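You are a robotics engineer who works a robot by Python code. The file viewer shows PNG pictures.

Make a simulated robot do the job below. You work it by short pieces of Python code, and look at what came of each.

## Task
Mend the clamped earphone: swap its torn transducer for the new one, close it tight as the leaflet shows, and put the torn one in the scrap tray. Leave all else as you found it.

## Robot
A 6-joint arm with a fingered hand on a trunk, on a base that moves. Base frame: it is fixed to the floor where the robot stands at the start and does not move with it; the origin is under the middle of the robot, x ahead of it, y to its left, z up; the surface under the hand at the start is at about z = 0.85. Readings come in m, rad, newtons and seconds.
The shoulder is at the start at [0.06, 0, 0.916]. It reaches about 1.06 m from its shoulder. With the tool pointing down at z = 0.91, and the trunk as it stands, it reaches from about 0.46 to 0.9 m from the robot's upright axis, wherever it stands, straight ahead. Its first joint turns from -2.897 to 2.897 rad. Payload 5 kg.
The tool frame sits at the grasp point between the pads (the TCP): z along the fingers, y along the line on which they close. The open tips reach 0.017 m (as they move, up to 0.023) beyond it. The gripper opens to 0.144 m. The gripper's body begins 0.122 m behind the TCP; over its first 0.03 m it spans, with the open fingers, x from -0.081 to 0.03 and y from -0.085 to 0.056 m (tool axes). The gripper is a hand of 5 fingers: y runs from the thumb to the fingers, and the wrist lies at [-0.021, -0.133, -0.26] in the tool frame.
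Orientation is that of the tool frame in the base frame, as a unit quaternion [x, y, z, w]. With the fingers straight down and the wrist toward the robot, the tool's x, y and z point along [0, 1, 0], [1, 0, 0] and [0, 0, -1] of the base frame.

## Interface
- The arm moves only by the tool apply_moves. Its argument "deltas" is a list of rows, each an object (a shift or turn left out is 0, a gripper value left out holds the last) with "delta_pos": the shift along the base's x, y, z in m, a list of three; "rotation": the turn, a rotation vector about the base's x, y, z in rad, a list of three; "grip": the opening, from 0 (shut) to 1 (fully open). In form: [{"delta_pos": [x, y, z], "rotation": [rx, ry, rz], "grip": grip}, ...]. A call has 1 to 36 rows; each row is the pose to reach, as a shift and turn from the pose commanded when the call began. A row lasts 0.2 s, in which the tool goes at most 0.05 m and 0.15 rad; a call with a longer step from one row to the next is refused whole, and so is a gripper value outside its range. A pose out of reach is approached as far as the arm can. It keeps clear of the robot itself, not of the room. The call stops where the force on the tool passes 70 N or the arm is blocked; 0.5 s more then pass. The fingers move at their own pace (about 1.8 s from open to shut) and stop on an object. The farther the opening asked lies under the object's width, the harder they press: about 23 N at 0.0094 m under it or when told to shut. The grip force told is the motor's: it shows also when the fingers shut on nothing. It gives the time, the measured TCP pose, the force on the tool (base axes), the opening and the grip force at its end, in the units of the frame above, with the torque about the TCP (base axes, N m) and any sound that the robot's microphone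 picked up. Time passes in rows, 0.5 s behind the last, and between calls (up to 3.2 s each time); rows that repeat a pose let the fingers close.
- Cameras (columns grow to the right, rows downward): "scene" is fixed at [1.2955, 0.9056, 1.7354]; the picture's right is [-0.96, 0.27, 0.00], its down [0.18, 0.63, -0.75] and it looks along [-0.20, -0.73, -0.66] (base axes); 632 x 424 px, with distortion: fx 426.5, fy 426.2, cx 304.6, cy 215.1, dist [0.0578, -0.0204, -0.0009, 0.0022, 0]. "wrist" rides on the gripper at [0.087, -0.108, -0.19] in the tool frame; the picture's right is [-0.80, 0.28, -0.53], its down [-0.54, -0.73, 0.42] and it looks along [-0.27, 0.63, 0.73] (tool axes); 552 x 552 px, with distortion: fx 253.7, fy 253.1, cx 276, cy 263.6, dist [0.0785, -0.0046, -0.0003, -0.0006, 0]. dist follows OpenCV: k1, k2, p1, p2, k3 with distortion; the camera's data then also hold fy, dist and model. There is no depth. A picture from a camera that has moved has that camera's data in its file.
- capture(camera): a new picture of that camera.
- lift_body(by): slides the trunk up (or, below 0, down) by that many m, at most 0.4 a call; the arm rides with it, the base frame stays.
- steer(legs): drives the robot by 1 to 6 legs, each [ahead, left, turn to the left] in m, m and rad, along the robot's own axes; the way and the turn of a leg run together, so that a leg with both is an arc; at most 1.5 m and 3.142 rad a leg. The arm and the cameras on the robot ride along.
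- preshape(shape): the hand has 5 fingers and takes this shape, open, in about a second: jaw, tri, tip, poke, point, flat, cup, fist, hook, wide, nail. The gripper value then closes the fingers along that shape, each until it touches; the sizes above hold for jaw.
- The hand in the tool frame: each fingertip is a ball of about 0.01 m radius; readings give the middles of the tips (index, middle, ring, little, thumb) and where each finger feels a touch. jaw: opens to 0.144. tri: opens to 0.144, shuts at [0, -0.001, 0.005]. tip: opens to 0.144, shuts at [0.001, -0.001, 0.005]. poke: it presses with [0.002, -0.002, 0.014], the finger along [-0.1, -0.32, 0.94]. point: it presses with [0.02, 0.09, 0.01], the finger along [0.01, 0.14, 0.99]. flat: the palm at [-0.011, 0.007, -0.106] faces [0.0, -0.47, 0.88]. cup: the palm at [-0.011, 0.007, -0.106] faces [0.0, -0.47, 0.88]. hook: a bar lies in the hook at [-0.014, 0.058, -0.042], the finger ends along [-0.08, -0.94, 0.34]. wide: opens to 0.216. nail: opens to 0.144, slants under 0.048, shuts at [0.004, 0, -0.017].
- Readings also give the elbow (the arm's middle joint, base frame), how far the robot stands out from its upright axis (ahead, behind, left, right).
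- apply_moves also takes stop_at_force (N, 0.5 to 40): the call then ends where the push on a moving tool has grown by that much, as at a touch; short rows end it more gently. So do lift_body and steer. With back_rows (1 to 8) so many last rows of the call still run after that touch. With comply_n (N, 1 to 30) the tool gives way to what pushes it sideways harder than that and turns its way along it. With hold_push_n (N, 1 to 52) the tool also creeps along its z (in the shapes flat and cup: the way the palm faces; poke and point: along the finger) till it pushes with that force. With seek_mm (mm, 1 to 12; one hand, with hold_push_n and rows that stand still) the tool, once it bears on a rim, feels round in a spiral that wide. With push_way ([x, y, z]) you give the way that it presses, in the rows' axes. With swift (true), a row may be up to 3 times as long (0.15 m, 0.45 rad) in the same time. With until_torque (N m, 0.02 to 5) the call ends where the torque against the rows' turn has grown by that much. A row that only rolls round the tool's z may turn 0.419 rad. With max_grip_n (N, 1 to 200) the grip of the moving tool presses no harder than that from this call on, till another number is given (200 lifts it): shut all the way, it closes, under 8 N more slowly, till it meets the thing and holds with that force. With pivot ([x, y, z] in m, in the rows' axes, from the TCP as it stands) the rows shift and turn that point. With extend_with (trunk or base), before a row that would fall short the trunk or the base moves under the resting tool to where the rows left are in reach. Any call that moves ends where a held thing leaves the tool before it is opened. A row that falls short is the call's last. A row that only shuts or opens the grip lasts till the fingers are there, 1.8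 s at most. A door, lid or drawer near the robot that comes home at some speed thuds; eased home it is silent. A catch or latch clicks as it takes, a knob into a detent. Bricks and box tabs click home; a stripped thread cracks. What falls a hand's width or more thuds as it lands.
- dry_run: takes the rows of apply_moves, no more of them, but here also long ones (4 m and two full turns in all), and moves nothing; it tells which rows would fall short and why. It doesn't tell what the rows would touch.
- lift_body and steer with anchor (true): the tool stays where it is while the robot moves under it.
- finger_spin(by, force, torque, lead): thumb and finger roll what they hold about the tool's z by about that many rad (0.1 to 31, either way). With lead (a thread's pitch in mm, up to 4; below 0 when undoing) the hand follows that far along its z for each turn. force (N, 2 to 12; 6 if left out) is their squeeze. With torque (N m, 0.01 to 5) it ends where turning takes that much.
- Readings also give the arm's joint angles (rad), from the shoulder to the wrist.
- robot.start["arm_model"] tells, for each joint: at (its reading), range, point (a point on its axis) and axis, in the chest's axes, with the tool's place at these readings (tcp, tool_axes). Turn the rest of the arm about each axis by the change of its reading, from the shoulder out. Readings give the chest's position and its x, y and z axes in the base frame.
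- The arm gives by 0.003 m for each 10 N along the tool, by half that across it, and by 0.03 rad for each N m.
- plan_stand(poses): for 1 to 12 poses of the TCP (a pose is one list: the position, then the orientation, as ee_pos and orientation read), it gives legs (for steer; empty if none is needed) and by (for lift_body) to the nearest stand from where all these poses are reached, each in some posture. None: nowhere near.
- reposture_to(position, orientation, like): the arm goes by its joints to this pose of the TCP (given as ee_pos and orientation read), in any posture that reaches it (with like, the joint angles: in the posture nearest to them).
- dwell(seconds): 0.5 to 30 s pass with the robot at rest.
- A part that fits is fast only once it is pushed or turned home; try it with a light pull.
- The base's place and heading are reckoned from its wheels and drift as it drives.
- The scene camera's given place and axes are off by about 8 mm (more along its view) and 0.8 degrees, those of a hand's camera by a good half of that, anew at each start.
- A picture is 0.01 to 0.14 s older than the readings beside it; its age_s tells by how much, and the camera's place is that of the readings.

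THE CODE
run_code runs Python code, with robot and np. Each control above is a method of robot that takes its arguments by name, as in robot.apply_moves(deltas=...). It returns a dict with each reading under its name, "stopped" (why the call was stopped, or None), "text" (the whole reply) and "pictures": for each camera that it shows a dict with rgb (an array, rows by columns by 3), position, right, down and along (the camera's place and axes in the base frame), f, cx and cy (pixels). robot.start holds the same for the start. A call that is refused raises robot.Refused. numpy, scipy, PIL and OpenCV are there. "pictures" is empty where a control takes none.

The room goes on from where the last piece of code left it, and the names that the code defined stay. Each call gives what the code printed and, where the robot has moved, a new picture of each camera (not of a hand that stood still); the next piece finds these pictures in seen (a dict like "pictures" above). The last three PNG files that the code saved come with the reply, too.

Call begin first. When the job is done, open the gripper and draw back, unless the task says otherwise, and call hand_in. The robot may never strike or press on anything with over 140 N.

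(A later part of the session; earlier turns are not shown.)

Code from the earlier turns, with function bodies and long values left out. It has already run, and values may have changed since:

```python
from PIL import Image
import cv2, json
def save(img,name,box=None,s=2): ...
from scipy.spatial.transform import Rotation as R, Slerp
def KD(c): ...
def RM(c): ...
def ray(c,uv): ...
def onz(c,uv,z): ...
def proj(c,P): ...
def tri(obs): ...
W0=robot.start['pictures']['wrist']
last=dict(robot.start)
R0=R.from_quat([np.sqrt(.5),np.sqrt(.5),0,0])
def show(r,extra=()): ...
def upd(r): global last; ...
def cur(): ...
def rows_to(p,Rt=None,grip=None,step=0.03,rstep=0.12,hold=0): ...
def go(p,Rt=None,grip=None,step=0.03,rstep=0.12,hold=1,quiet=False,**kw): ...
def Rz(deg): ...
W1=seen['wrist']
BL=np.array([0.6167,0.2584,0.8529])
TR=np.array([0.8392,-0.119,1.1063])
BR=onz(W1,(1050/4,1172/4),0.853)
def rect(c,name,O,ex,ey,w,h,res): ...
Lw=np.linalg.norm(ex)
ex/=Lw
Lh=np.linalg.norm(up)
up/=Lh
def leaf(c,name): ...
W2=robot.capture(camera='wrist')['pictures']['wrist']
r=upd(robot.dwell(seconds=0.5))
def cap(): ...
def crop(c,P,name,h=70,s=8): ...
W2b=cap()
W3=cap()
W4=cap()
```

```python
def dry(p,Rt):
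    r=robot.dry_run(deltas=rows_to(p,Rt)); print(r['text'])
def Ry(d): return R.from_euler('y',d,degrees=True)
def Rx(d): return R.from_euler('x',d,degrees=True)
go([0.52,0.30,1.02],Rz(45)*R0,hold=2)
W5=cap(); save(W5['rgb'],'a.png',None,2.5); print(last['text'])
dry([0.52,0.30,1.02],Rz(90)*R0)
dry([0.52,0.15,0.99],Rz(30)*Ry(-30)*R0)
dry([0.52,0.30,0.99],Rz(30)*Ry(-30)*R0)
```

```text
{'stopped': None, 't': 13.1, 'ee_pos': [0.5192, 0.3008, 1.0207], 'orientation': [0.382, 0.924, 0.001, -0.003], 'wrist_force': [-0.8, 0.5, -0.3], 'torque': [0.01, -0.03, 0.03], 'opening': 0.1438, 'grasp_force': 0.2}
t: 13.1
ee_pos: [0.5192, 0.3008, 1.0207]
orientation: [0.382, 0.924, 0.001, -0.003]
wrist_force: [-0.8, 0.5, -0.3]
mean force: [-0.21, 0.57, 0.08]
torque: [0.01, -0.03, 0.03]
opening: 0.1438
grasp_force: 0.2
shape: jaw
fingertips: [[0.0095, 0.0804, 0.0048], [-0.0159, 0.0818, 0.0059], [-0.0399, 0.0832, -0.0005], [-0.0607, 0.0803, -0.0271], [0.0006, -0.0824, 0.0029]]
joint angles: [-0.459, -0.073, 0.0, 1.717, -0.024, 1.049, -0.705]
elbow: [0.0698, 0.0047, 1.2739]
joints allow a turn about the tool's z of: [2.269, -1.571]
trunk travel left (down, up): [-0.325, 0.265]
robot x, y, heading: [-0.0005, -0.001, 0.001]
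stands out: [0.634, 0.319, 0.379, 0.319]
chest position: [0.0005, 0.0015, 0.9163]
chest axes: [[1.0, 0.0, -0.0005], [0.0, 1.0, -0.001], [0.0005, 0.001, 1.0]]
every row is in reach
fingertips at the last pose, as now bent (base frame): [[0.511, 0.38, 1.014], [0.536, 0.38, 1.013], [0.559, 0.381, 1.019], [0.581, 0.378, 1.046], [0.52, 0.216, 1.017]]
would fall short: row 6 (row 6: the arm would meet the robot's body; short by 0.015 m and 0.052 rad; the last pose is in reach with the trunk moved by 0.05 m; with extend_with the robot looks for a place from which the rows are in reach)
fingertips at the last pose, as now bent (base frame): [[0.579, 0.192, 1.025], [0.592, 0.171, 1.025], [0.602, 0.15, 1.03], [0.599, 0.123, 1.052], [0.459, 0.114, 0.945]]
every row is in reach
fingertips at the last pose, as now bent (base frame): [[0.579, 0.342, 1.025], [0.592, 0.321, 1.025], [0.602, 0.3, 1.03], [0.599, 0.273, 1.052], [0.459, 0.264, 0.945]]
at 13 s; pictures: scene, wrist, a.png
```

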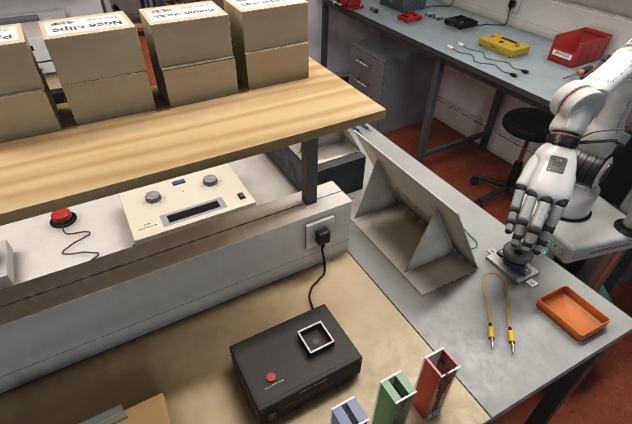

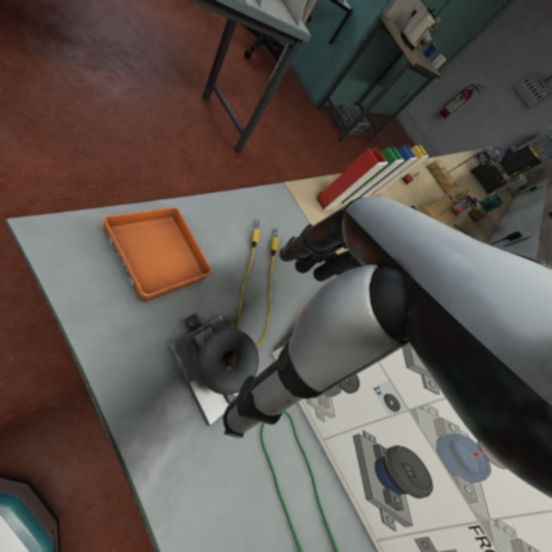

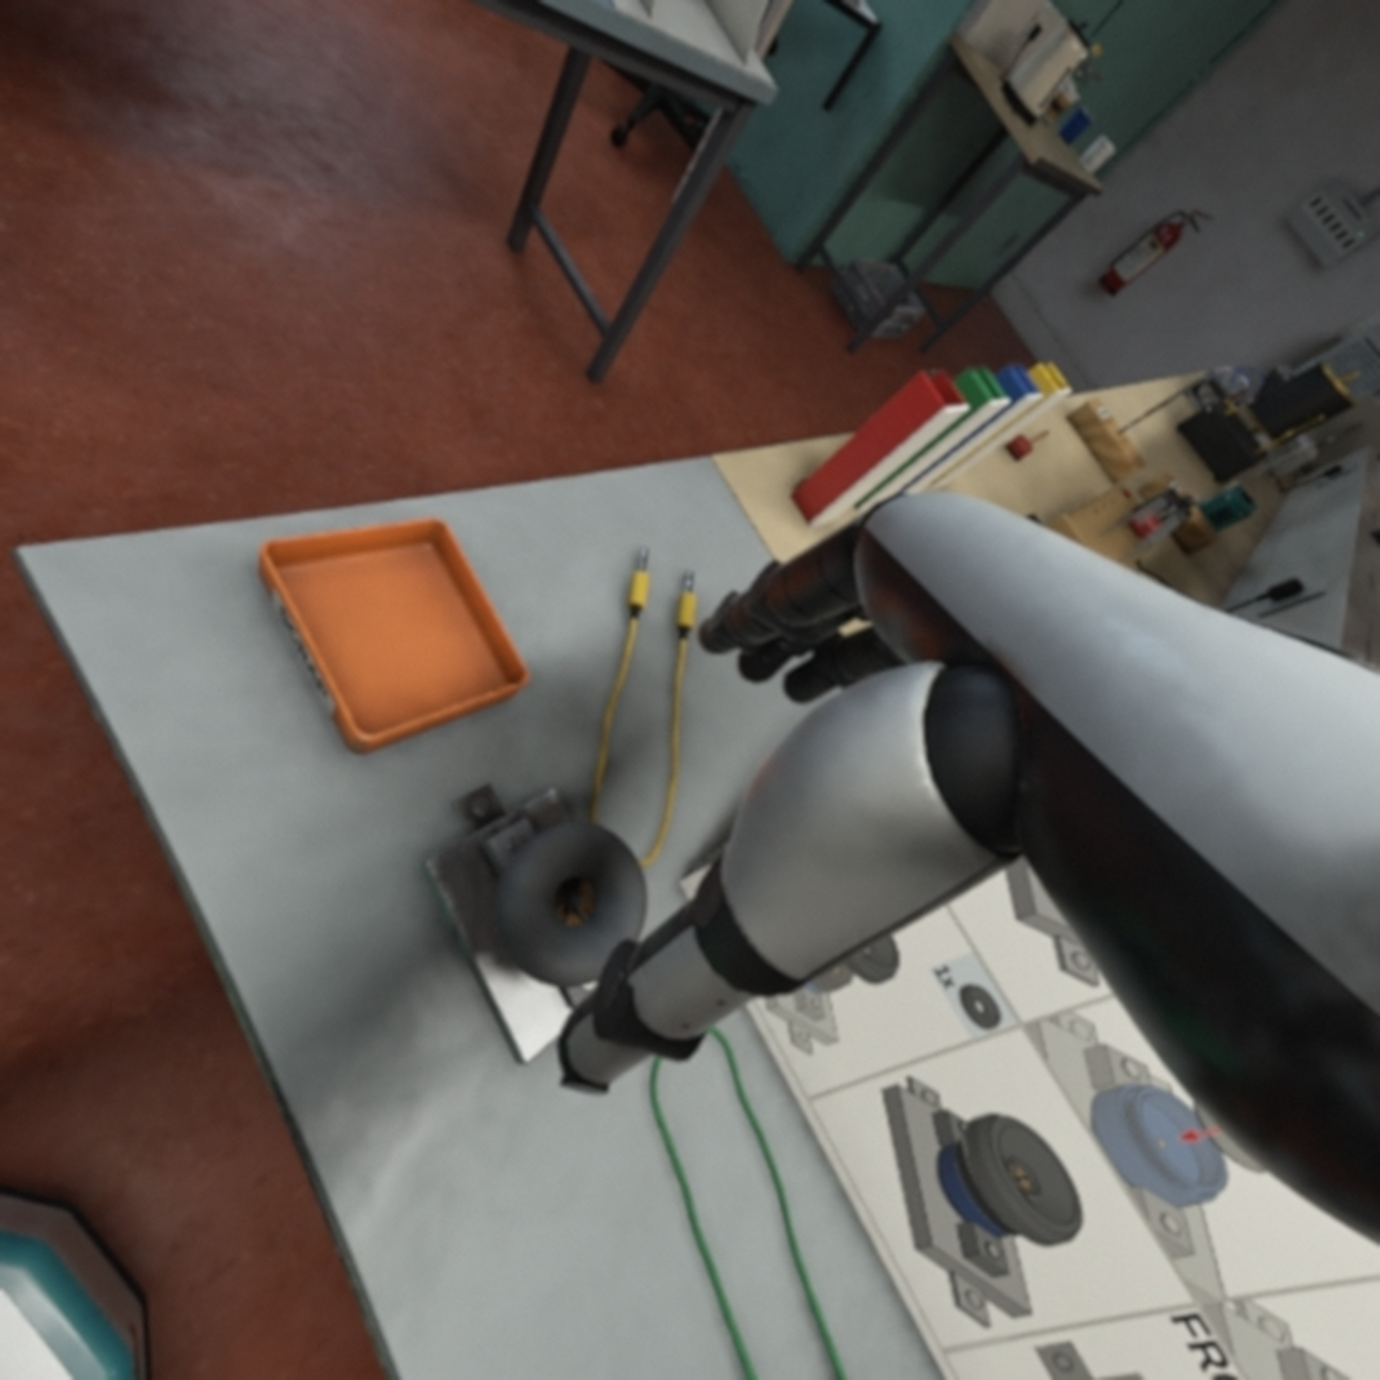

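```python
dry([0.49,0.28,0.99],Rz(35)*Ry(-35)*R0)
dry([0.52,0.30,0.99],Rz(30)*Ry(-35)*R0)
go([0.52,0.30,0.99],Rz(30)*Ry(-30)*R0,hold=2)
W6=cap(); save(W6['rgb'],'a.png',None,2.5); crop(W6,[0.524,0.277,0.88],'b.png',75,8);print(W6['position'])
```

```text
every row is in reach
fingertips at the last pose, as now bent (base frame): [[0.542, 0.325, 1.031], [0.557, 0.306, 1.031], [0.568, 0.285, 1.037], [0.566, 0.257, 1.057], [0.435, 0.241, 0.939]]
every row is in reach
fingertips at the last pose, as now bent (base frame): [[0.576, 0.341, 1.031], [0.589, 0.32, 1.031], [0.599, 0.298, 1.037], [0.594, 0.27, 1.057], [0.462, 0.266, 0.939]]
{'stopped': None, 't': 14.8, 'ee_pos': [0.5211, 0.2976, 0.9905], 'orientation': [0.483, 0.837, 0.223, 0.126], 'wrist_force': [0.1, 0.4, 0.5], 'torque': [0.02, -0.01, 0.03], 'opening': 0.1438, 'grasp_force': 0.0}
b.png (152, 328, 302, 478) 8
[0.3137 0.2783 1.0995]
at 15 s; pictures: scene, wrist, a.png, b.png
```

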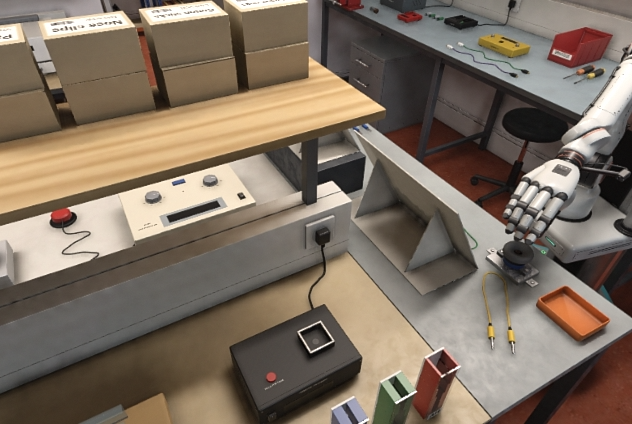

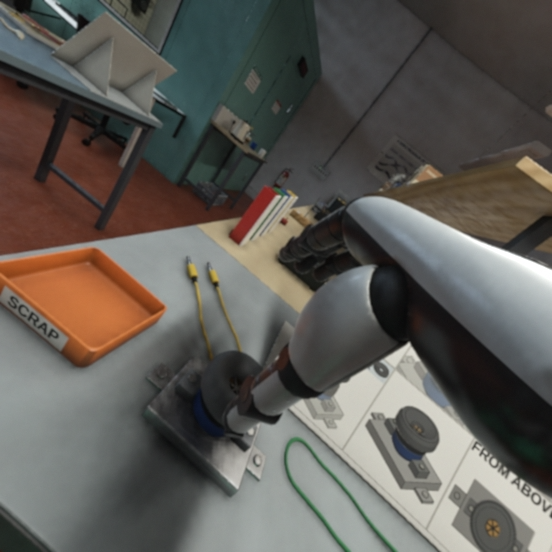

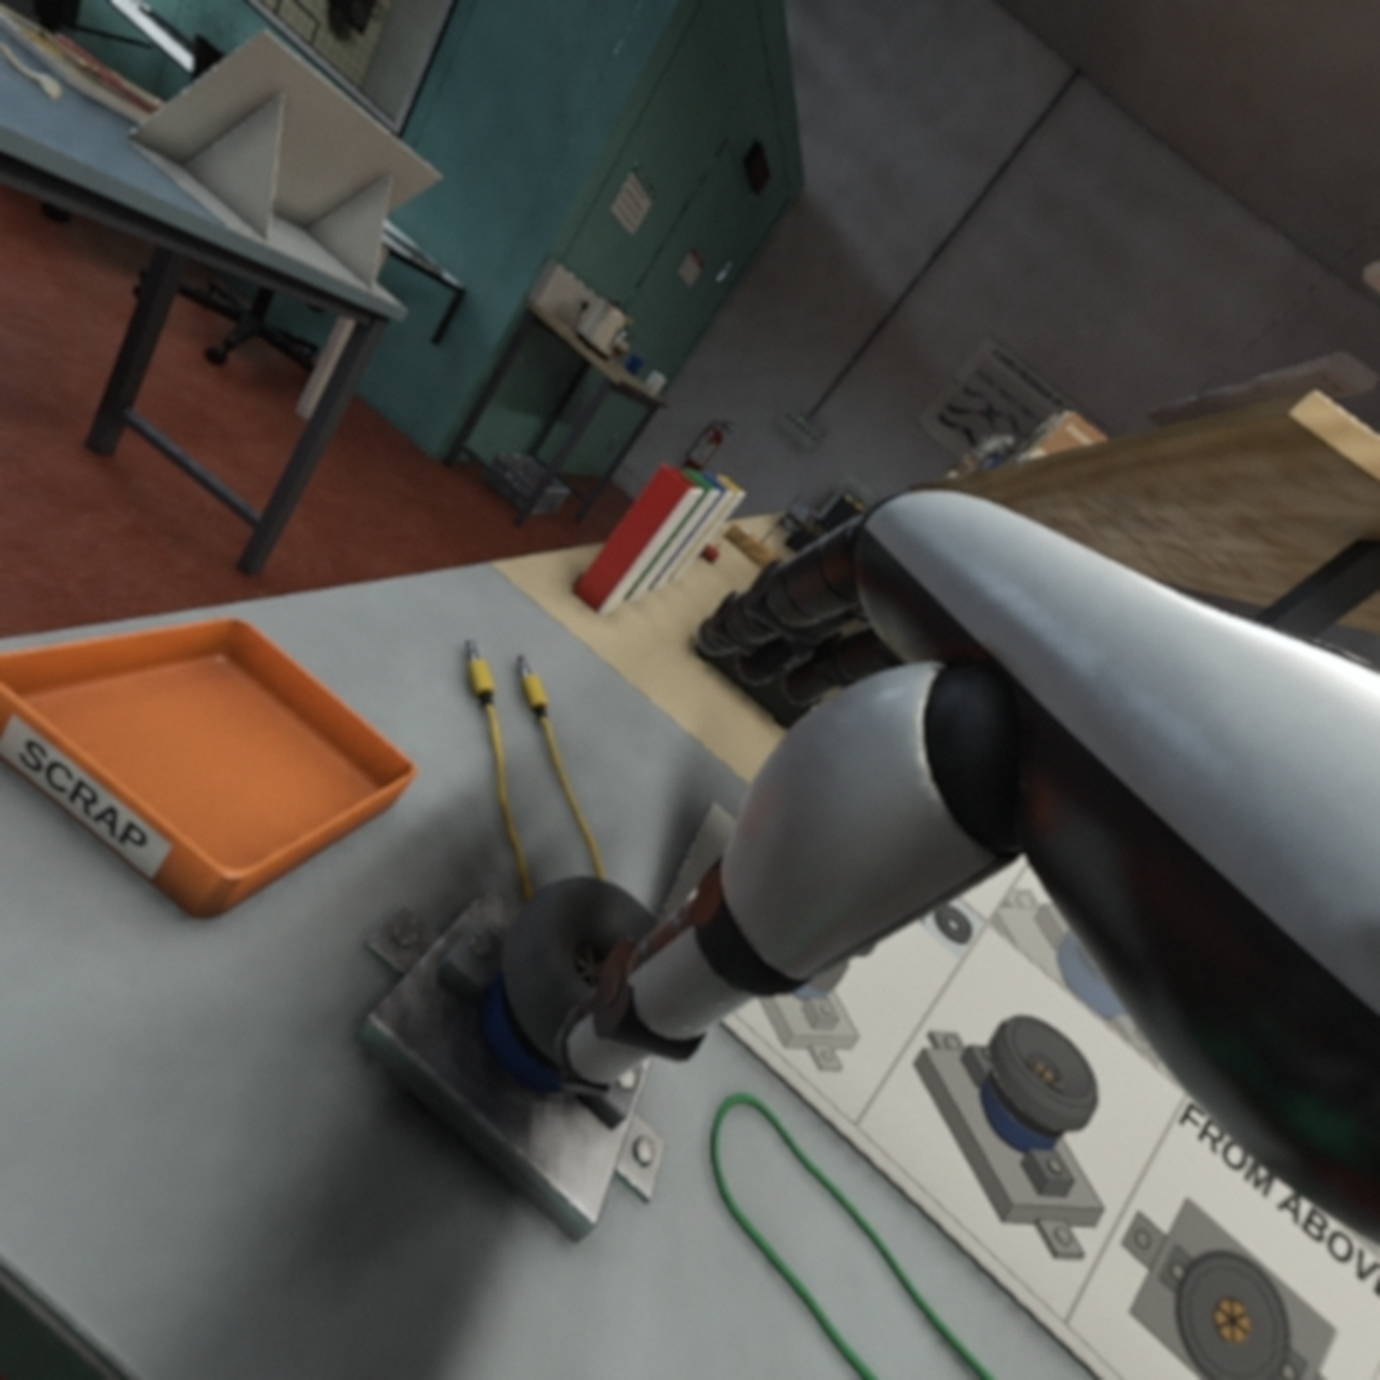

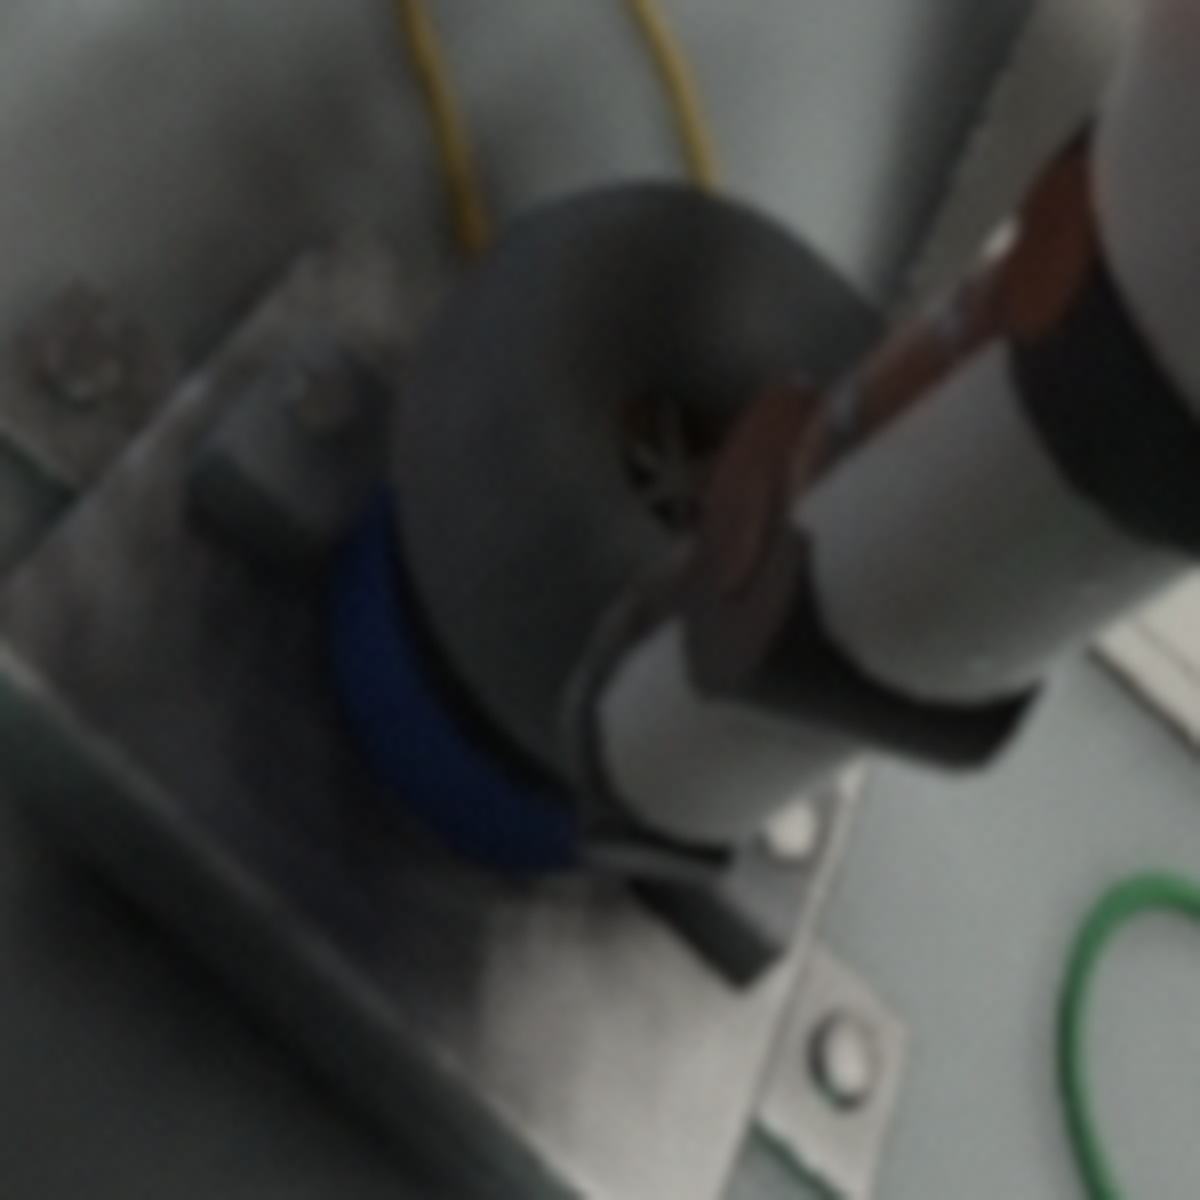

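```python
go(None,None,grip=0.1,quiet=True)
dry([0.55,0.30,0.97],Rz(25)*Ry(-48)*R0)
dry([0.52,0.24,0.98],Rz(0)*Ry(-45)*R0)
dry([0.52,0.24,0.98],Rz(-30)*R0)
dry([0.50,0.26,0.98],Rz(80)*R0)
print(last['text'])
```

```text
would fall short: row 1, 2, 3 (row 1: the arm can't take that pose from this posture; short by 0.01 m and 0.105 rad; another posture of the arm reaches the last pose; with extend_with the robot looks for a place from which the rows are in reach)
fingertips at the last pose, as now bent (base frame): [[0.558, 0.313, 0.976], [0.569, 0.293, 0.977], [0.577, 0.27, 0.982], [0.576, 0.245, 0.996], [0.541, 0.297, 0.955]]
would fall short: row 1, 2, 3, 4, 5 (row 1: the arm can't take that pose from this posture; short by 0.011 m and 0.105 rad; another posture of the arm reaches the last pose; with extend_with the robot looks for a place from which the rows are in reach)
fingertips at the last pose, as now bent (base frame): [[0.533, 0.248, 0.985], [0.534, 0.225, 0.986], [0.532, 0.201, 0.991], [0.522, 0.179, 1.005], [0.51, 0.24, 0.965]]
every row is in reach
fingertips at the last pose, as now bent (base frame): [[0.535, 0.24, 0.974], [0.525, 0.219, 0.974], [0.515, 0.197, 0.979], [0.507, 0.177, 0.996], [0.505, 0.248, 0.976]]
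would fall short: row 1, 2, 3 (row 1: the arm can't take that pose from this posture; short by 0.005 m and 0.105 rad; another posture of the arm reaches the last pose; with extend_with the robot looks for a place from which the rows are in reach)
fingertips at the last pose, as now bent (base frame): [[0.494, 0.275, 0.974], [0.517, 0.273, 0.974], [0.541, 0.271, 0.979], [0.563, 0.27, 0.996], [0.496, 0.244, 0.976]]
t: 17.9
ee_pos: [0.521, 0.2974, 0.9909]
orientation: [0.483, 0.837, 0.223, 0.126]
wrist_force: [-0.5, -0.6, 0.5]
mean force: [0.11, -0.04, 0.04]
torque: [0.0, -0.02, 0.04]
opening: 0.0151
grasp_force: 0.1
shape: jaw
fingertips: [[0.0084, 0.0143, 0.0044], [-0.0153, 0.0163, 0.0051], [-0.039, 0.0176, -0.0002], [-0.0615, 0.0208, -0.0175], [-0.0004, -0.016, 0.0033]]
joint angles: [-0.538, -0.384, 0.0, 2.318, -0.211, 0.051, 0.194]
elbow: [-0.0234, -0.0476, 1.2583]
joints allow a turn about the tool's z of: [0.0, 0.0]
trunk travel left (down, up): [-0.325, 0.265]
robot x, y, heading: [-0.0005, -0.001, 0.001]
stands out: [0.58, 0.319, 0.333, 0.319]
chest position: [0.0002, 0.0013, 0.9163]
chest axes: [[1.0, 0.0, -0.0002], [0.0, 1.0, -0.0008], [0.0002, 0.0008, 1.0]]
at 18 s; pictures: scene, wrist
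```

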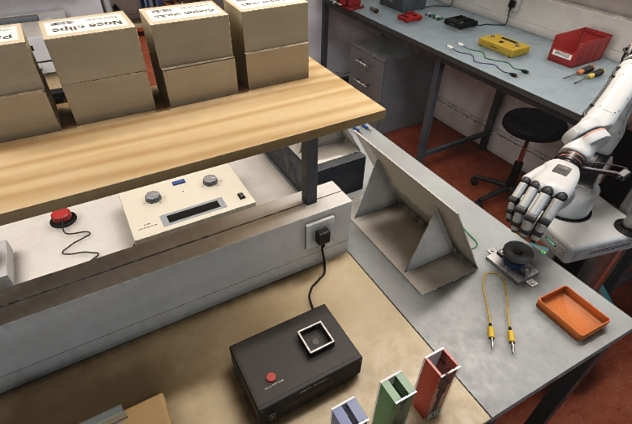

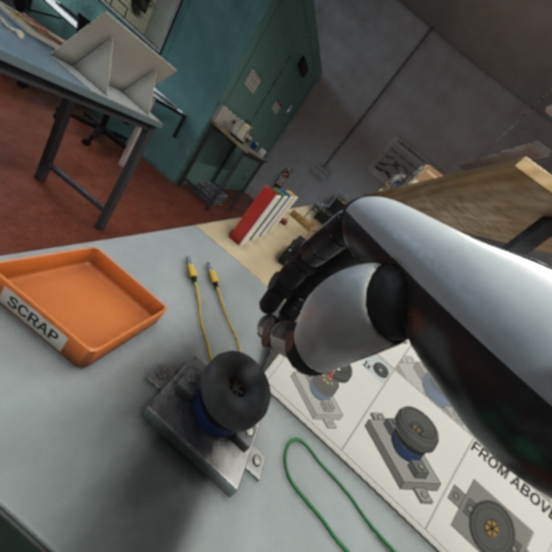

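```python
W7=cap()
views={'W0':W0,'W1':W1,'W2':W2b,'W3':W3,'W4':W4,'W5':W5,'W6':W6,'W7':W7}
for n,p,Rt in [('V1',[0.52,0.30,1.0],Rz(15)*R0),('V2',[0.50,0.27,0.98],Rz(-35)*R0),('V3',[0.47,0.22,0.97],Rz(10)*R0),('V4',[0.50,0.28,0.98],Rz(50)*R0),('V5',[0.50,0.28,0.99],Rz(95)*R0),('V6',[0.50,0.20,1.05],Rz(30)*R0)]:
    t=robot.dry_run(deltas=rows_to(p,Rt))['text']
    if not t.startswith('every'): print(n,t); continue
    go(p,Rt,hold=3); views[n]=cap()
ims=[views[n]['rgb'] for n in views if n[0]=='V']
while len(ims)<6: ims.append(ims[0]*0)
Image.fromarray(np.vstack([np.hstack(ims[:3]),np.hstack(ims[3:6])])).save('a.png')
crop(W7,[0.524,0.277,0.88],'b.png',75,8)
```

```text
{'stopped': None, 't': 19.7, 'ee_pos': [0.5194, 0.3005, 0.9991], 'orientation': [0.608, 0.794, 0.0, 0.0], 'wrist_force': [0.4, 0.3, 0.4], 'torque': [-0.03, -0.01, 0.01], 'opening': 0.0131, 'grasp_force': 0.0}
{'stopped': None, 't': 22.1, 'ee_pos': [0.5003, 0.2699, 0.979], 'orientation': [0.887, 0.461, -0.002, 0.001], 'wrist_force': [-1.3, -0.4, 0.7], 'torque': [0.01, 0.02, -0.01], 'opening': 0.0131, 'grasp_force': 0.1}
{'stopped': None, 't': 24.1, 'ee_pos': [0.4683, 0.2202, 0.9707], 'orientation': [0.643, 0.766, 0.001, -0.002], 'wrist_force': [-0.2, -0.7, -0.4], 'torque': [0.03, 0.0, 0.01], 'opening': 0.0131, 'grasp_force': 0.1}
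{'stopped': None, 't': 26.0, 'ee_pos': [0.5018, 0.2797, 0.9798], 'orientation': [0.341, 0.94, 0.001, 0.002], 'wrist_force': [-0.3, -0.2, -0.9], 'torque': [-0.04, -0.01, -0.01], 'opening': 0.0131, 'grasp_force': 0.0}
{'stopped': None, 't': 28.1, 'ee_pos': [0.4992, 0.2791, 0.9893], 'orientation': [-0.043, 0.999, 0.001, -0.003], 'wrist_force': [0.9, 0.7, -0.6], 'torque': [0.05, 0.01, -0.01], 'opening': 0.0131, 'grasp_force': 0.0}
{'stopped': None, 't': 30.8, 'ee_pos': [0.4986, 0.2005, 1.0503], 'orientation': [0.502, 0.865, -0.003, -0.001], 'wrist_force': [-0.4, 0.1, -0.3], 'torque': [0.0, -0.01, 0.0], 'opening': 0.0131, 'grasp_force': 0.1}
b.png (151, 328, 301, 478) 8
at 31 s; pictures: scene, wrist, a.png, b.png
```

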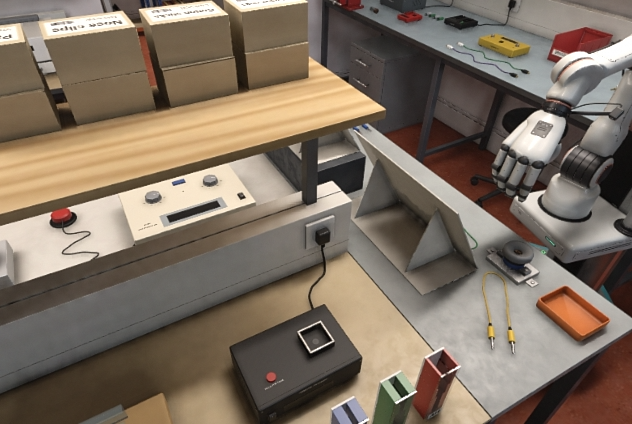

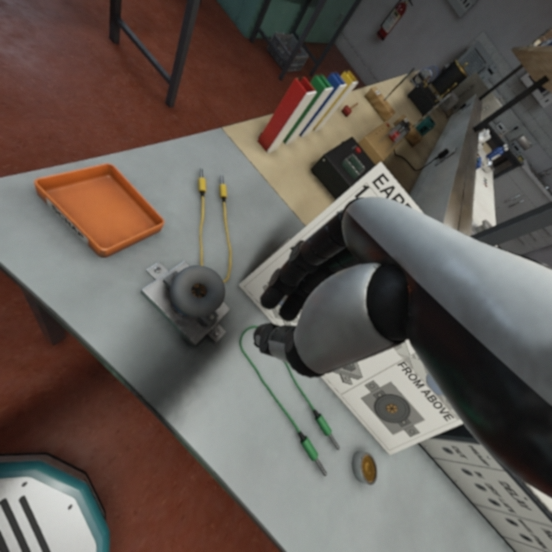

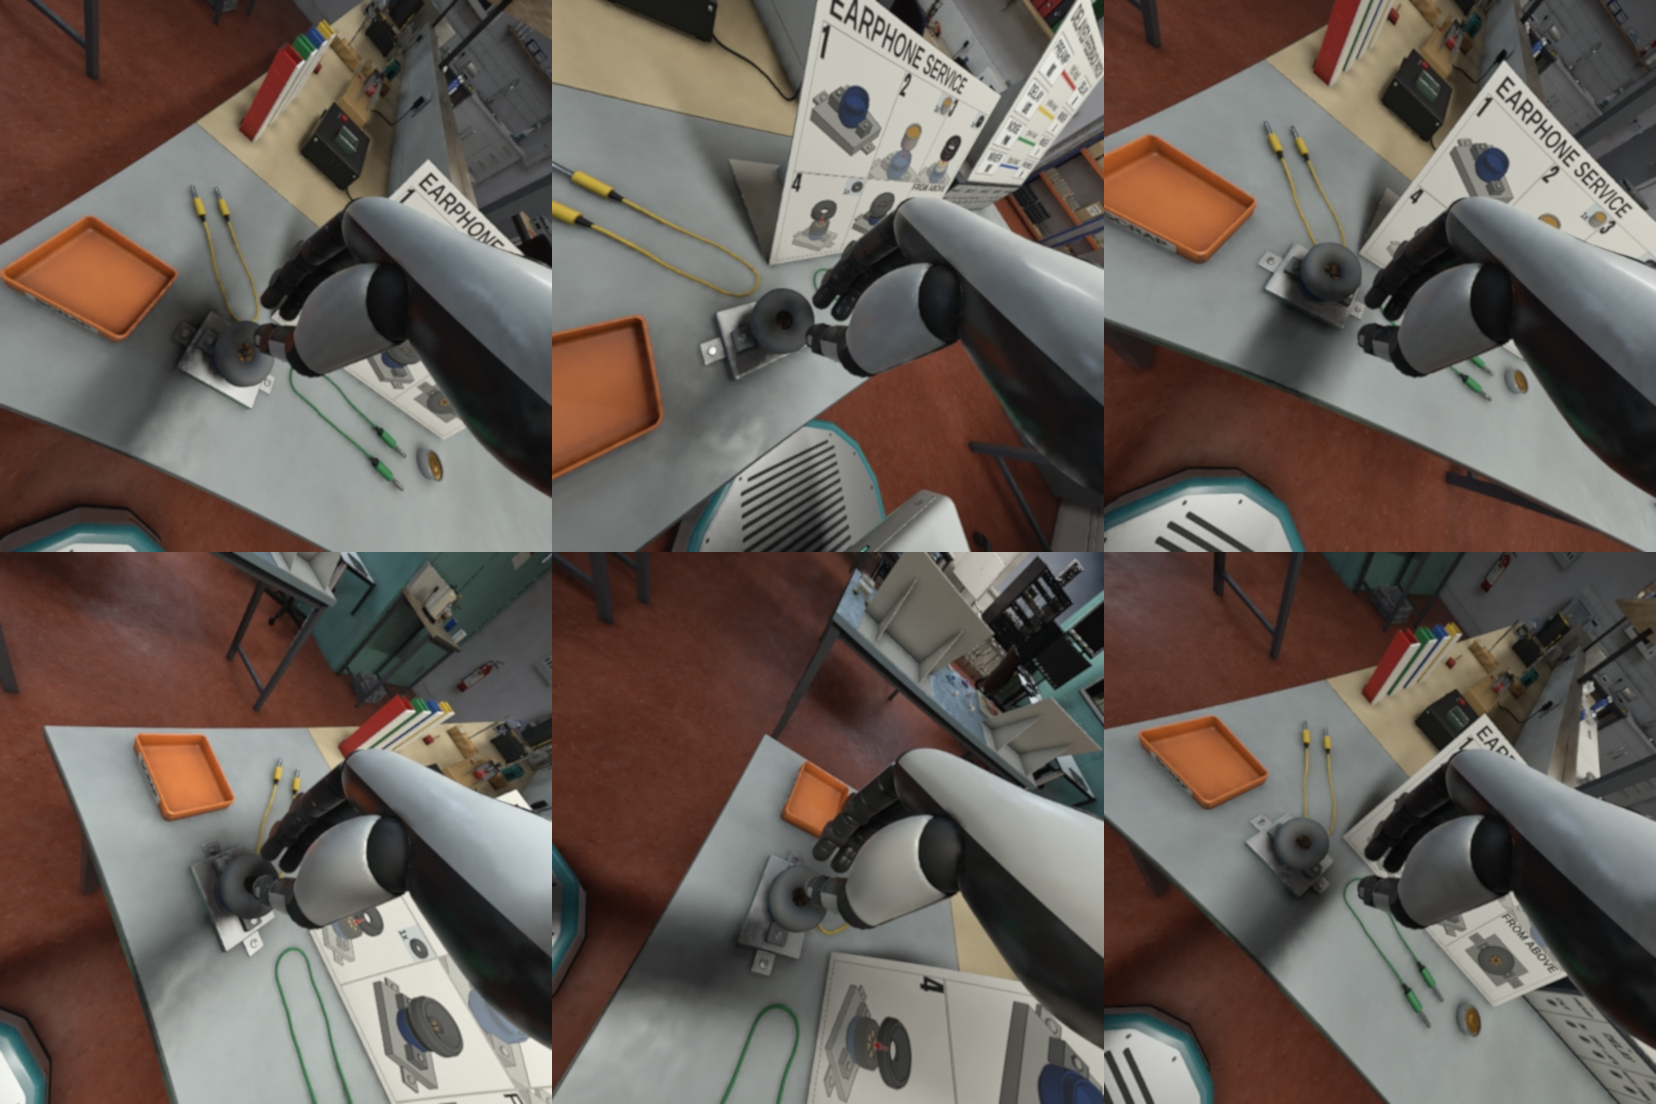

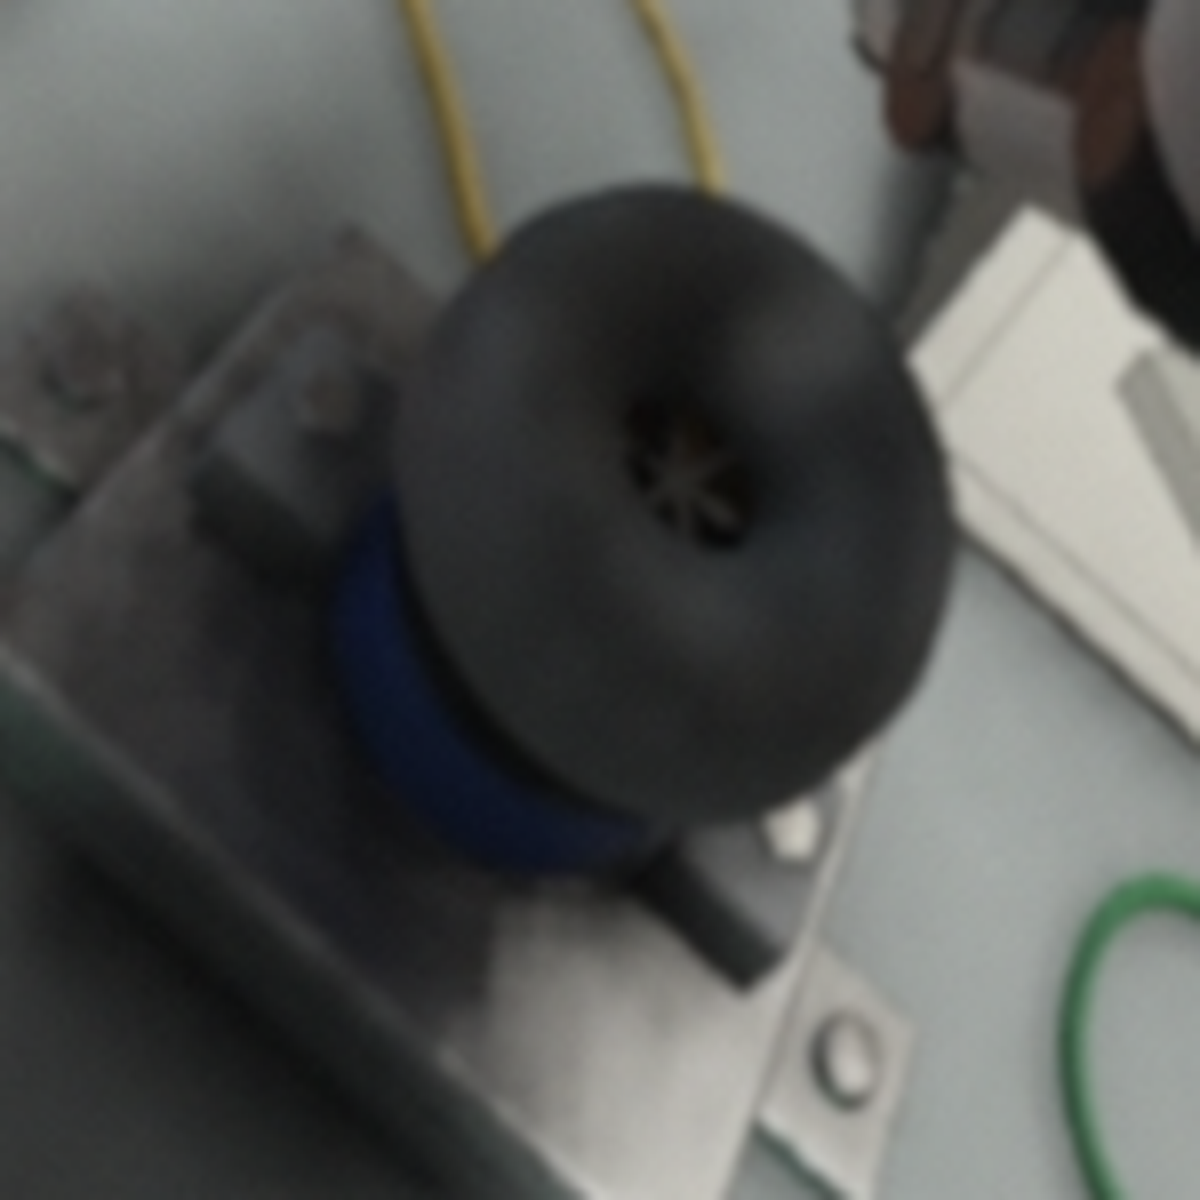

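```python
from scipy.optimize import least_squares
from scipy.sparse import lil_matrix
import itertools
names=[n for n in views if n!='W6']
sift=cv2.SIFT_create(contrastThreshold=0.015)
hm=np.ones((552,552),np.uint8)*255
cv2.fillPoly(hm,[np.array([[350,190],[552,255],[552,505],[480,440],[405,350],[330,395],[235,445],[215,420],[250,320],[255,290],[275,240]])],0)
feat={}
for n in names:
    g=cv2.cvtColor(views[n]['rgb'],cv2.COLOR_RGB2GRAY); g=cv2.resize(g,None,fx=2,fy=2,interpolation=cv2.INTER_CUBIC)
    k,d=sift.detectAndCompute(g,cv2.resize(hm,None,fx=2,fy=2))
    feat[n]=(np.array([((p.pt[0]-0.25+.5)/2-.5,(p.pt[1]-0.25+.5)/2-.5) for p in k]),d)
pairs=[]
bf=cv2.BFMatcher()
for a,b in itertools.combinations(names,2):
    for m,m2 in bf.knnMatch(feat[a][1],feat[b][1],k=2):
        if m.distance<0.75*m2.distance:
            ua=feat[a][0][m.queryIdx];ub=feat[b][0][m.trainIdx]
            P,e=tri([(views[a],ua),(views[b],ub)])
            if (P-views[a]['position'])@views[a]['along']<0.1 or P[2]<-0.2 or np.linalg.norm(P)>6: continue
            if max(np.linalg.norm(proj(views[a],P)[0]-ua),np.linalg.norm(proj(views[b],P)[0]-ub))<3: pairs.append((a,m.queryIdx,b,m.trainIdx))
par={}
def fnd(x):
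    par.setdefault(x,x)
    while par[x]!=x: x=par[x]
    return x
for a,i,b,j in pairs:
    ka=(a,tuple(feat[a][0][i].round(1)));kb=(b,tuple(feat[b][0][j].round(1))); par[fnd(ka)]=fnd(kb)
tr={}
for k in par: tr.setdefault(fnd(k),[]).append(k)
tracks=[t for t in tr.values() if len(set(k[0] for k in t))==len(t) and len(t)>=2]
print(len(pairs),len(tracks),sum(len(t)>=3 for t in tracks),{n:sum(any(k[0]==n for k in t) for t in tracks) for n in names})
```

```text
4161 1210 534 {'W0': 331, 'W1': 323, 'W2': 239, 'W3': 388, 'W4': 305, 'W5': 356, 'W7': 176, 'V1': 245, 'V2': 140, 'V3': 344, 'V4': 302, 'V5': 36, 'V6': 255}
at 31 s; pictures: none, as the robot has not moved
```

```python
T=[t for t in tracks if len(t)>=3 or any(k[0] in('V5','W7','V2') for k in t)]
X0=np.array([tri([(views[k[0]],k[1]) for k in t])[0] for t in T])
keep=[i for i,t in enumerate(T) if max(np.linalg.norm(proj(views[k[0]],X0[i])[0]-k[1]) for k in t)<4 and np.linalg.norm(X0[i])<6]
T=[T[i] for i in keep];X0=X0[keep]
K,D=KD(W0)
ov=np.array([names.index(k[0]) for t in T for k in t]);op=np.array([i for i,t in enumerate(T) for k in t])
ou=cv2.undistortPointsIter(np.array([[k[1]] for t in T for k in t],float),K,D,None,None,(3,50,1e-9))[:,0]
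C0=np.array([views[n]['position'] for n in names]);M0=np.array([RM(views[n]) for n in names]);nv=len(names)
def res(x):
    dt=x[:3];dr=R.from_rotvec(x[3:6]).as_matrix();pv=x[6:6+6*nv].reshape(nv,6);X=x[6+6*nv:].reshape(-1,3)
    C=C0+M0@dt+pv[:,:3];M=R.from_rotvec(pv[:,3:]).as_matrix()@M0@dr
    Q=np.einsum('nij,ni->nj',M[ov],X[op]-C[ov])
    e=(Q[:,:2]/Q[:,2:]-ou)*253/0.35
    e=e/ (1+(e**2).sum(1,keepdims=True)/4)**.25
    return np.r_[e.ravel(),dt/0.004,x[3:6]/0.008,(pv/np.array([.0007]*3+[.002]*3)).ravel()]
no=len(ov);Sp=lil_matrix((2*no+6+6*nv,6+6*nv+3*len(T)),dtype=int)
for i in range(no):
    for r_ in (2*i,2*i+1):
        Sp[r_,:6]=1;Sp[r_,6+6*ov[i]:12+6*ov[i]]=1;Sp[r_,6+6*nv+3*op[i]:9+6*nv+3*op[i]]=1
for i in range(6+6*nv):Sp[2*no+i,i]=1
x=np.r_[np.zeros(6+6*nv),X0.ravel()]
import time;t0=time.time()
sol=least_squares(res,x,jac_sparsity=Sp,x_scale='jac',max_nfev=60,tr_options={'atol':1e-10,'btol':1e-10,'maxiter':1500})
x=sol.x;print(time.time()-t0,sol.cost,(res(np.r_[np.zeros(6+6*nv),X0.ravel()])**2).sum()/2,no)
print(x[:6]);print(x[6:6+6*nv].reshape(nv,6)*1000);print(np.median(abs(res(x)[:2*no]))*.35)
```

```text
10.573503494262695 1212.7147007689236 5307.237242072877 2030
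[-0.0001 -0.0025 -0.0068 -0.0067  0.0006 -0.0083]
[[-0.1545  0.3712 -0.6228 -0.5383  0.2528 -0.0937]
 [ 0.6812 -0.8458  0.2899  2.5557 -0.2194 -0.1882]
 [-1.0191  0.1568  1.2053 -2.2115  0.0128  1.1814]
 [-0.1517  1.0055  0.1471  0.1767 -0.4246  0.2048]
 [ 0.2153  0.6335 -0.1918 -3.2209  2.1307  2.2348]
 [ 0.5096 -0.5494 -0.5782 -0.1983  0.5469  2.8301]
 [ 0.1159 -1.1517  0.5272  1.6816 -0.6235 -1.3429]
 [-0.6684 -0.2596 -0.2932  0.8615  0.8126 -1.2544]
 [ 0.5073  0.3372  0.8793  1.1889 -0.3859  0.255 ]
 [ 0.8279 -0.261  -0.4691 -0.5849  0.4393  0.6015]
 [-0.6227  0.4339  0.5652  2.3695 -1.7807 -1.1501]
 [-0.1631  0.6005 -0.6136 -0.6326 -0.5418 -2.0982]
 [-0.0766 -0.469  -0.8432  0.5043  0.7042 -0.6314]]
0.10479341219305563
at 31 s; pictures: none, as the robot has not moved
```

```python
HE=x[:6].copy();PV=x[6:6+6*nv].reshape(nv,6).copy();XB=x[6+6*nv:].reshape(-1,3).copy()
def fix(c,pv=np.zeros(6)):
    c=dict(c);M=RM(c);C=c['position']+M@HE[:3]+pv[:3];M=R.from_rotvec(pv[3:]).as_matrix()@M@R.from_rotvec(HE[3:]).as_matrix()
    c['position']=C;c['right'],c['down'],c['along']=M.T;return c
F={n:fix(views[n],PV[i]) for i,n in enumerate(names)}
_cap=cap
def capf(): return fix(_cap())
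# table points
m=(XB[:,0]<0.8)&(XB[:,0]>0.4)&(abs(XB[:,2]-.855)<.02)
print(np.sort(XB[m,2]))
def px(box,s,u,v): return (box[0]+(u+.5)/s-.5,box[1]+(v+.5)/s-.5)
b3=(88,206);b4=(152,252);b7=(151,328)
def w0(u,v): return px((0,0),2.5,u,v)
print('hub',tri([(F['W0'],w0(208,722)),(F['W3'],px(b3,6,563,540)),(F['W7'],px(b7,8,682,485)),(F['W5'],w0(574,900))]))
print('plate fl',tri([(F['W3'],px(b3,6,130,708)),(F['W4'],px(b4,6,150,730)),(F['W5'],w0(425,862))]))
print('plate fr',tri([(F['W3'],px(b3,6,700,843)),(F['W0'],w0(305,880)),(F['W5'],w0(527,1060))]))
print('plate bl',tri([(F['W3'],px(b3,6,310,353)),(F['W0'],w0(102,632)),(F['W7'],px(b7,8,350,230))]))
print('screw r',tri([(F['W3'],px(b3,6,786,697)),(F['W0'],w0(373,805)),(F['W7'],px(b7,8,845,1057))]))
print('screw l',tri([(F['W3'],px(b3,6,152,507)),(F['W4'],px(b4,6,150,502)),(F['W7'],px(b7,8,85,365)),(F['W5'],w0(480,806))]))
print('leaf bl',tri([(F['W3'],px(b3,6,757,342)),(F['W4'],px(b4,6,663,272)),(F['W0'],w0(377,632))]))
```

```text
[0.8433 0.8456 0.85   0.8519 0.8529 0.8535 0.8536 0.8538 0.8538 0.8539
 0.8541 0.855  0.8552 0.8552 0.8553 0.8553 0.8554 0.8554 0.8555 0.8556
 0.8561 0.8561 0.8561 0.8564 0.8565 0.8572 0.8582 0.8584 0.8588 0.8591
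 0.8596 0.8599 0.8605 0.8607 0.8612 0.862  0.8623 0.8633 0.8636 0.8662
 0.8665 0.8669 0.8679 0.8683 0.87   0.87   0.8706 0.8712 0.8722 0.8723
 0.8728 0.8729 0.8731 0.8733 0.8741]
hub (array([0.5189, 0.2768, 0.9034]), [0.0003869797778637945, 0.0007644804033348626, 0.0002397647922899176, 0.0004899457060850258])
plate fl (array([0.4691, 0.3216, 0.8604]), [0.0005758507971308266, 0.0004315550981477748, 0.0002649778189227636])
plate fr (array([0.4928, 0.2165, 0.8606]), [0.00044007438731623555, 0.0006221939761761789, 0.000709249528074353])
plate bl (array([0.5457, 0.3381, 0.8602]), [0.0004472662398566718, 0.00013537675933630384, 0.0003192823510992378])
screw r (array([0.5333, 0.2118, 0.8526]), [0.00014575680936776943, 0.00032138506972282575, 0.00022731433915125702])
screw l (array([0.5043, 0.3426, 0.8547]), [0.0005650923008622693, 7.370874697547633e-05, 0.0006677446892692948, 9.84677502392781e-05])
leaf bl (array([0.6129, 0.2609, 0.8521]), [0.0005206443075721531, 0.00041929942966996105, 0.00014096683847320473])
at 31 s; pictures: none, as the robot has not moved
```

```python
from PIL import ImageDraw
EC=np.array([0.5190,0.2771])
def circ(c,r,z,n=90):
    a=np.linspace(0,2*np.pi,n);return np.c_[c[0]+r*np.cos(a),c[1]+r*np.sin(a),np.full(n,z)]
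def ovl(c,P,curves,h=60,s=6,gam=0.7):
    u,v=proj(c,P)[0];u=int(round(u));v=int(round(v))
    a=(255*(c['rgb']/255.)**gam).astype(np.uint8)
    im=Image.fromarray(a).crop((u-h,v-h,u+h,v+h)).resize((2*h*s,2*h*s),Image.BICUBIC);d=ImageDraw.Draw(im)
    cols=['red','lime','cyan','yellow','magenta','white']
    for i,cv in enumerate(curves):
        for q in proj(c,cv):
            a_,b_=(q[0]-u+h+.5)*s-.5,(q[1]-v+h+.5)*s-.5; d.ellipse((a_-1,b_-1,a_+1,b_+1),fill=cols[i%6])
    return np.array(im)
def grid(ims,name,nc=2):
    ims=list(ims)
    while len(ims)%nc: ims.append(ims[0]*0)
    Image.fromarray(np.vstack([np.hstack(ims[i:i+nc]) for i in range(0,len(ims),nc)])).save(name)
cv=[circ(EC,.036,.902),circ(EC,.036,.910),circ(EC,.027,.882),circ(EC,.0265,.864)]
grid([ovl(F[n],[*EC,.89],cv) for n in ('W7','W0','V2','V6')],'a.png')
r=upd(robot.preshape(shape='tri'));print(r['fingertips'])
for g in (0.7,0.55,0.45,0.38,0.28):
    r=go(None,None,grip=g,quiet=True,hold=0);print(g,r['opening'],r['fingertips'])
```

```text
[[0.0113, 0.0803, 0.0051], [-0.012, 0.079, 0.0057], [-0.0352, -0.011, -0.0742], [-0.0522, -0.0121, -0.0842], [0.0009, -0.0818, 0.0028]]
0.7 0.0992 [[0.0119, 0.0609, 0.0057], [-0.0118, 0.0601, 0.0048], [-0.0362, -0.0101, -0.0776], [-0.0509, -0.0123, -0.0874], [0.0005, -0.0608, 0.0039]]
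0.55 0.0785 [[0.0124, 0.0489, 0.006], [-0.0121, 0.0497, 0.0044], [-0.0345, -0.0099, -0.0787], [-0.0519, -0.012, -0.0887], [0.0001, -0.0497, 0.0033]]
0.45 0.0643 [[0.0114, 0.0422, 0.0059], [-0.0115, 0.0423, 0.0062], [-0.0345, -0.0099, -0.0787], [-0.0507, -0.0122, -0.0878], [0.0008, -0.0426, 0.0042]]
0.38 0.0546 [[0.0124, 0.0371, 0.0057], [-0.0139, 0.0369, 0.0055], [-0.0345, -0.0099, -0.0787], [-0.0507, -0.0122, -0.0878], [-0.0003, -0.0378, 0.0044]]
0.28 0.0395 [[0.012, 0.0301, 0.0052], [-0.0121, 0.0288, 0.0046], [-0.0345, -0.0099, -0.0787], [-0.0521, -0.0118, -0.0878], [-0.0003, -0.0304, 0.0036]]
at 38 s; pictures: scene, wrist, a.png
```

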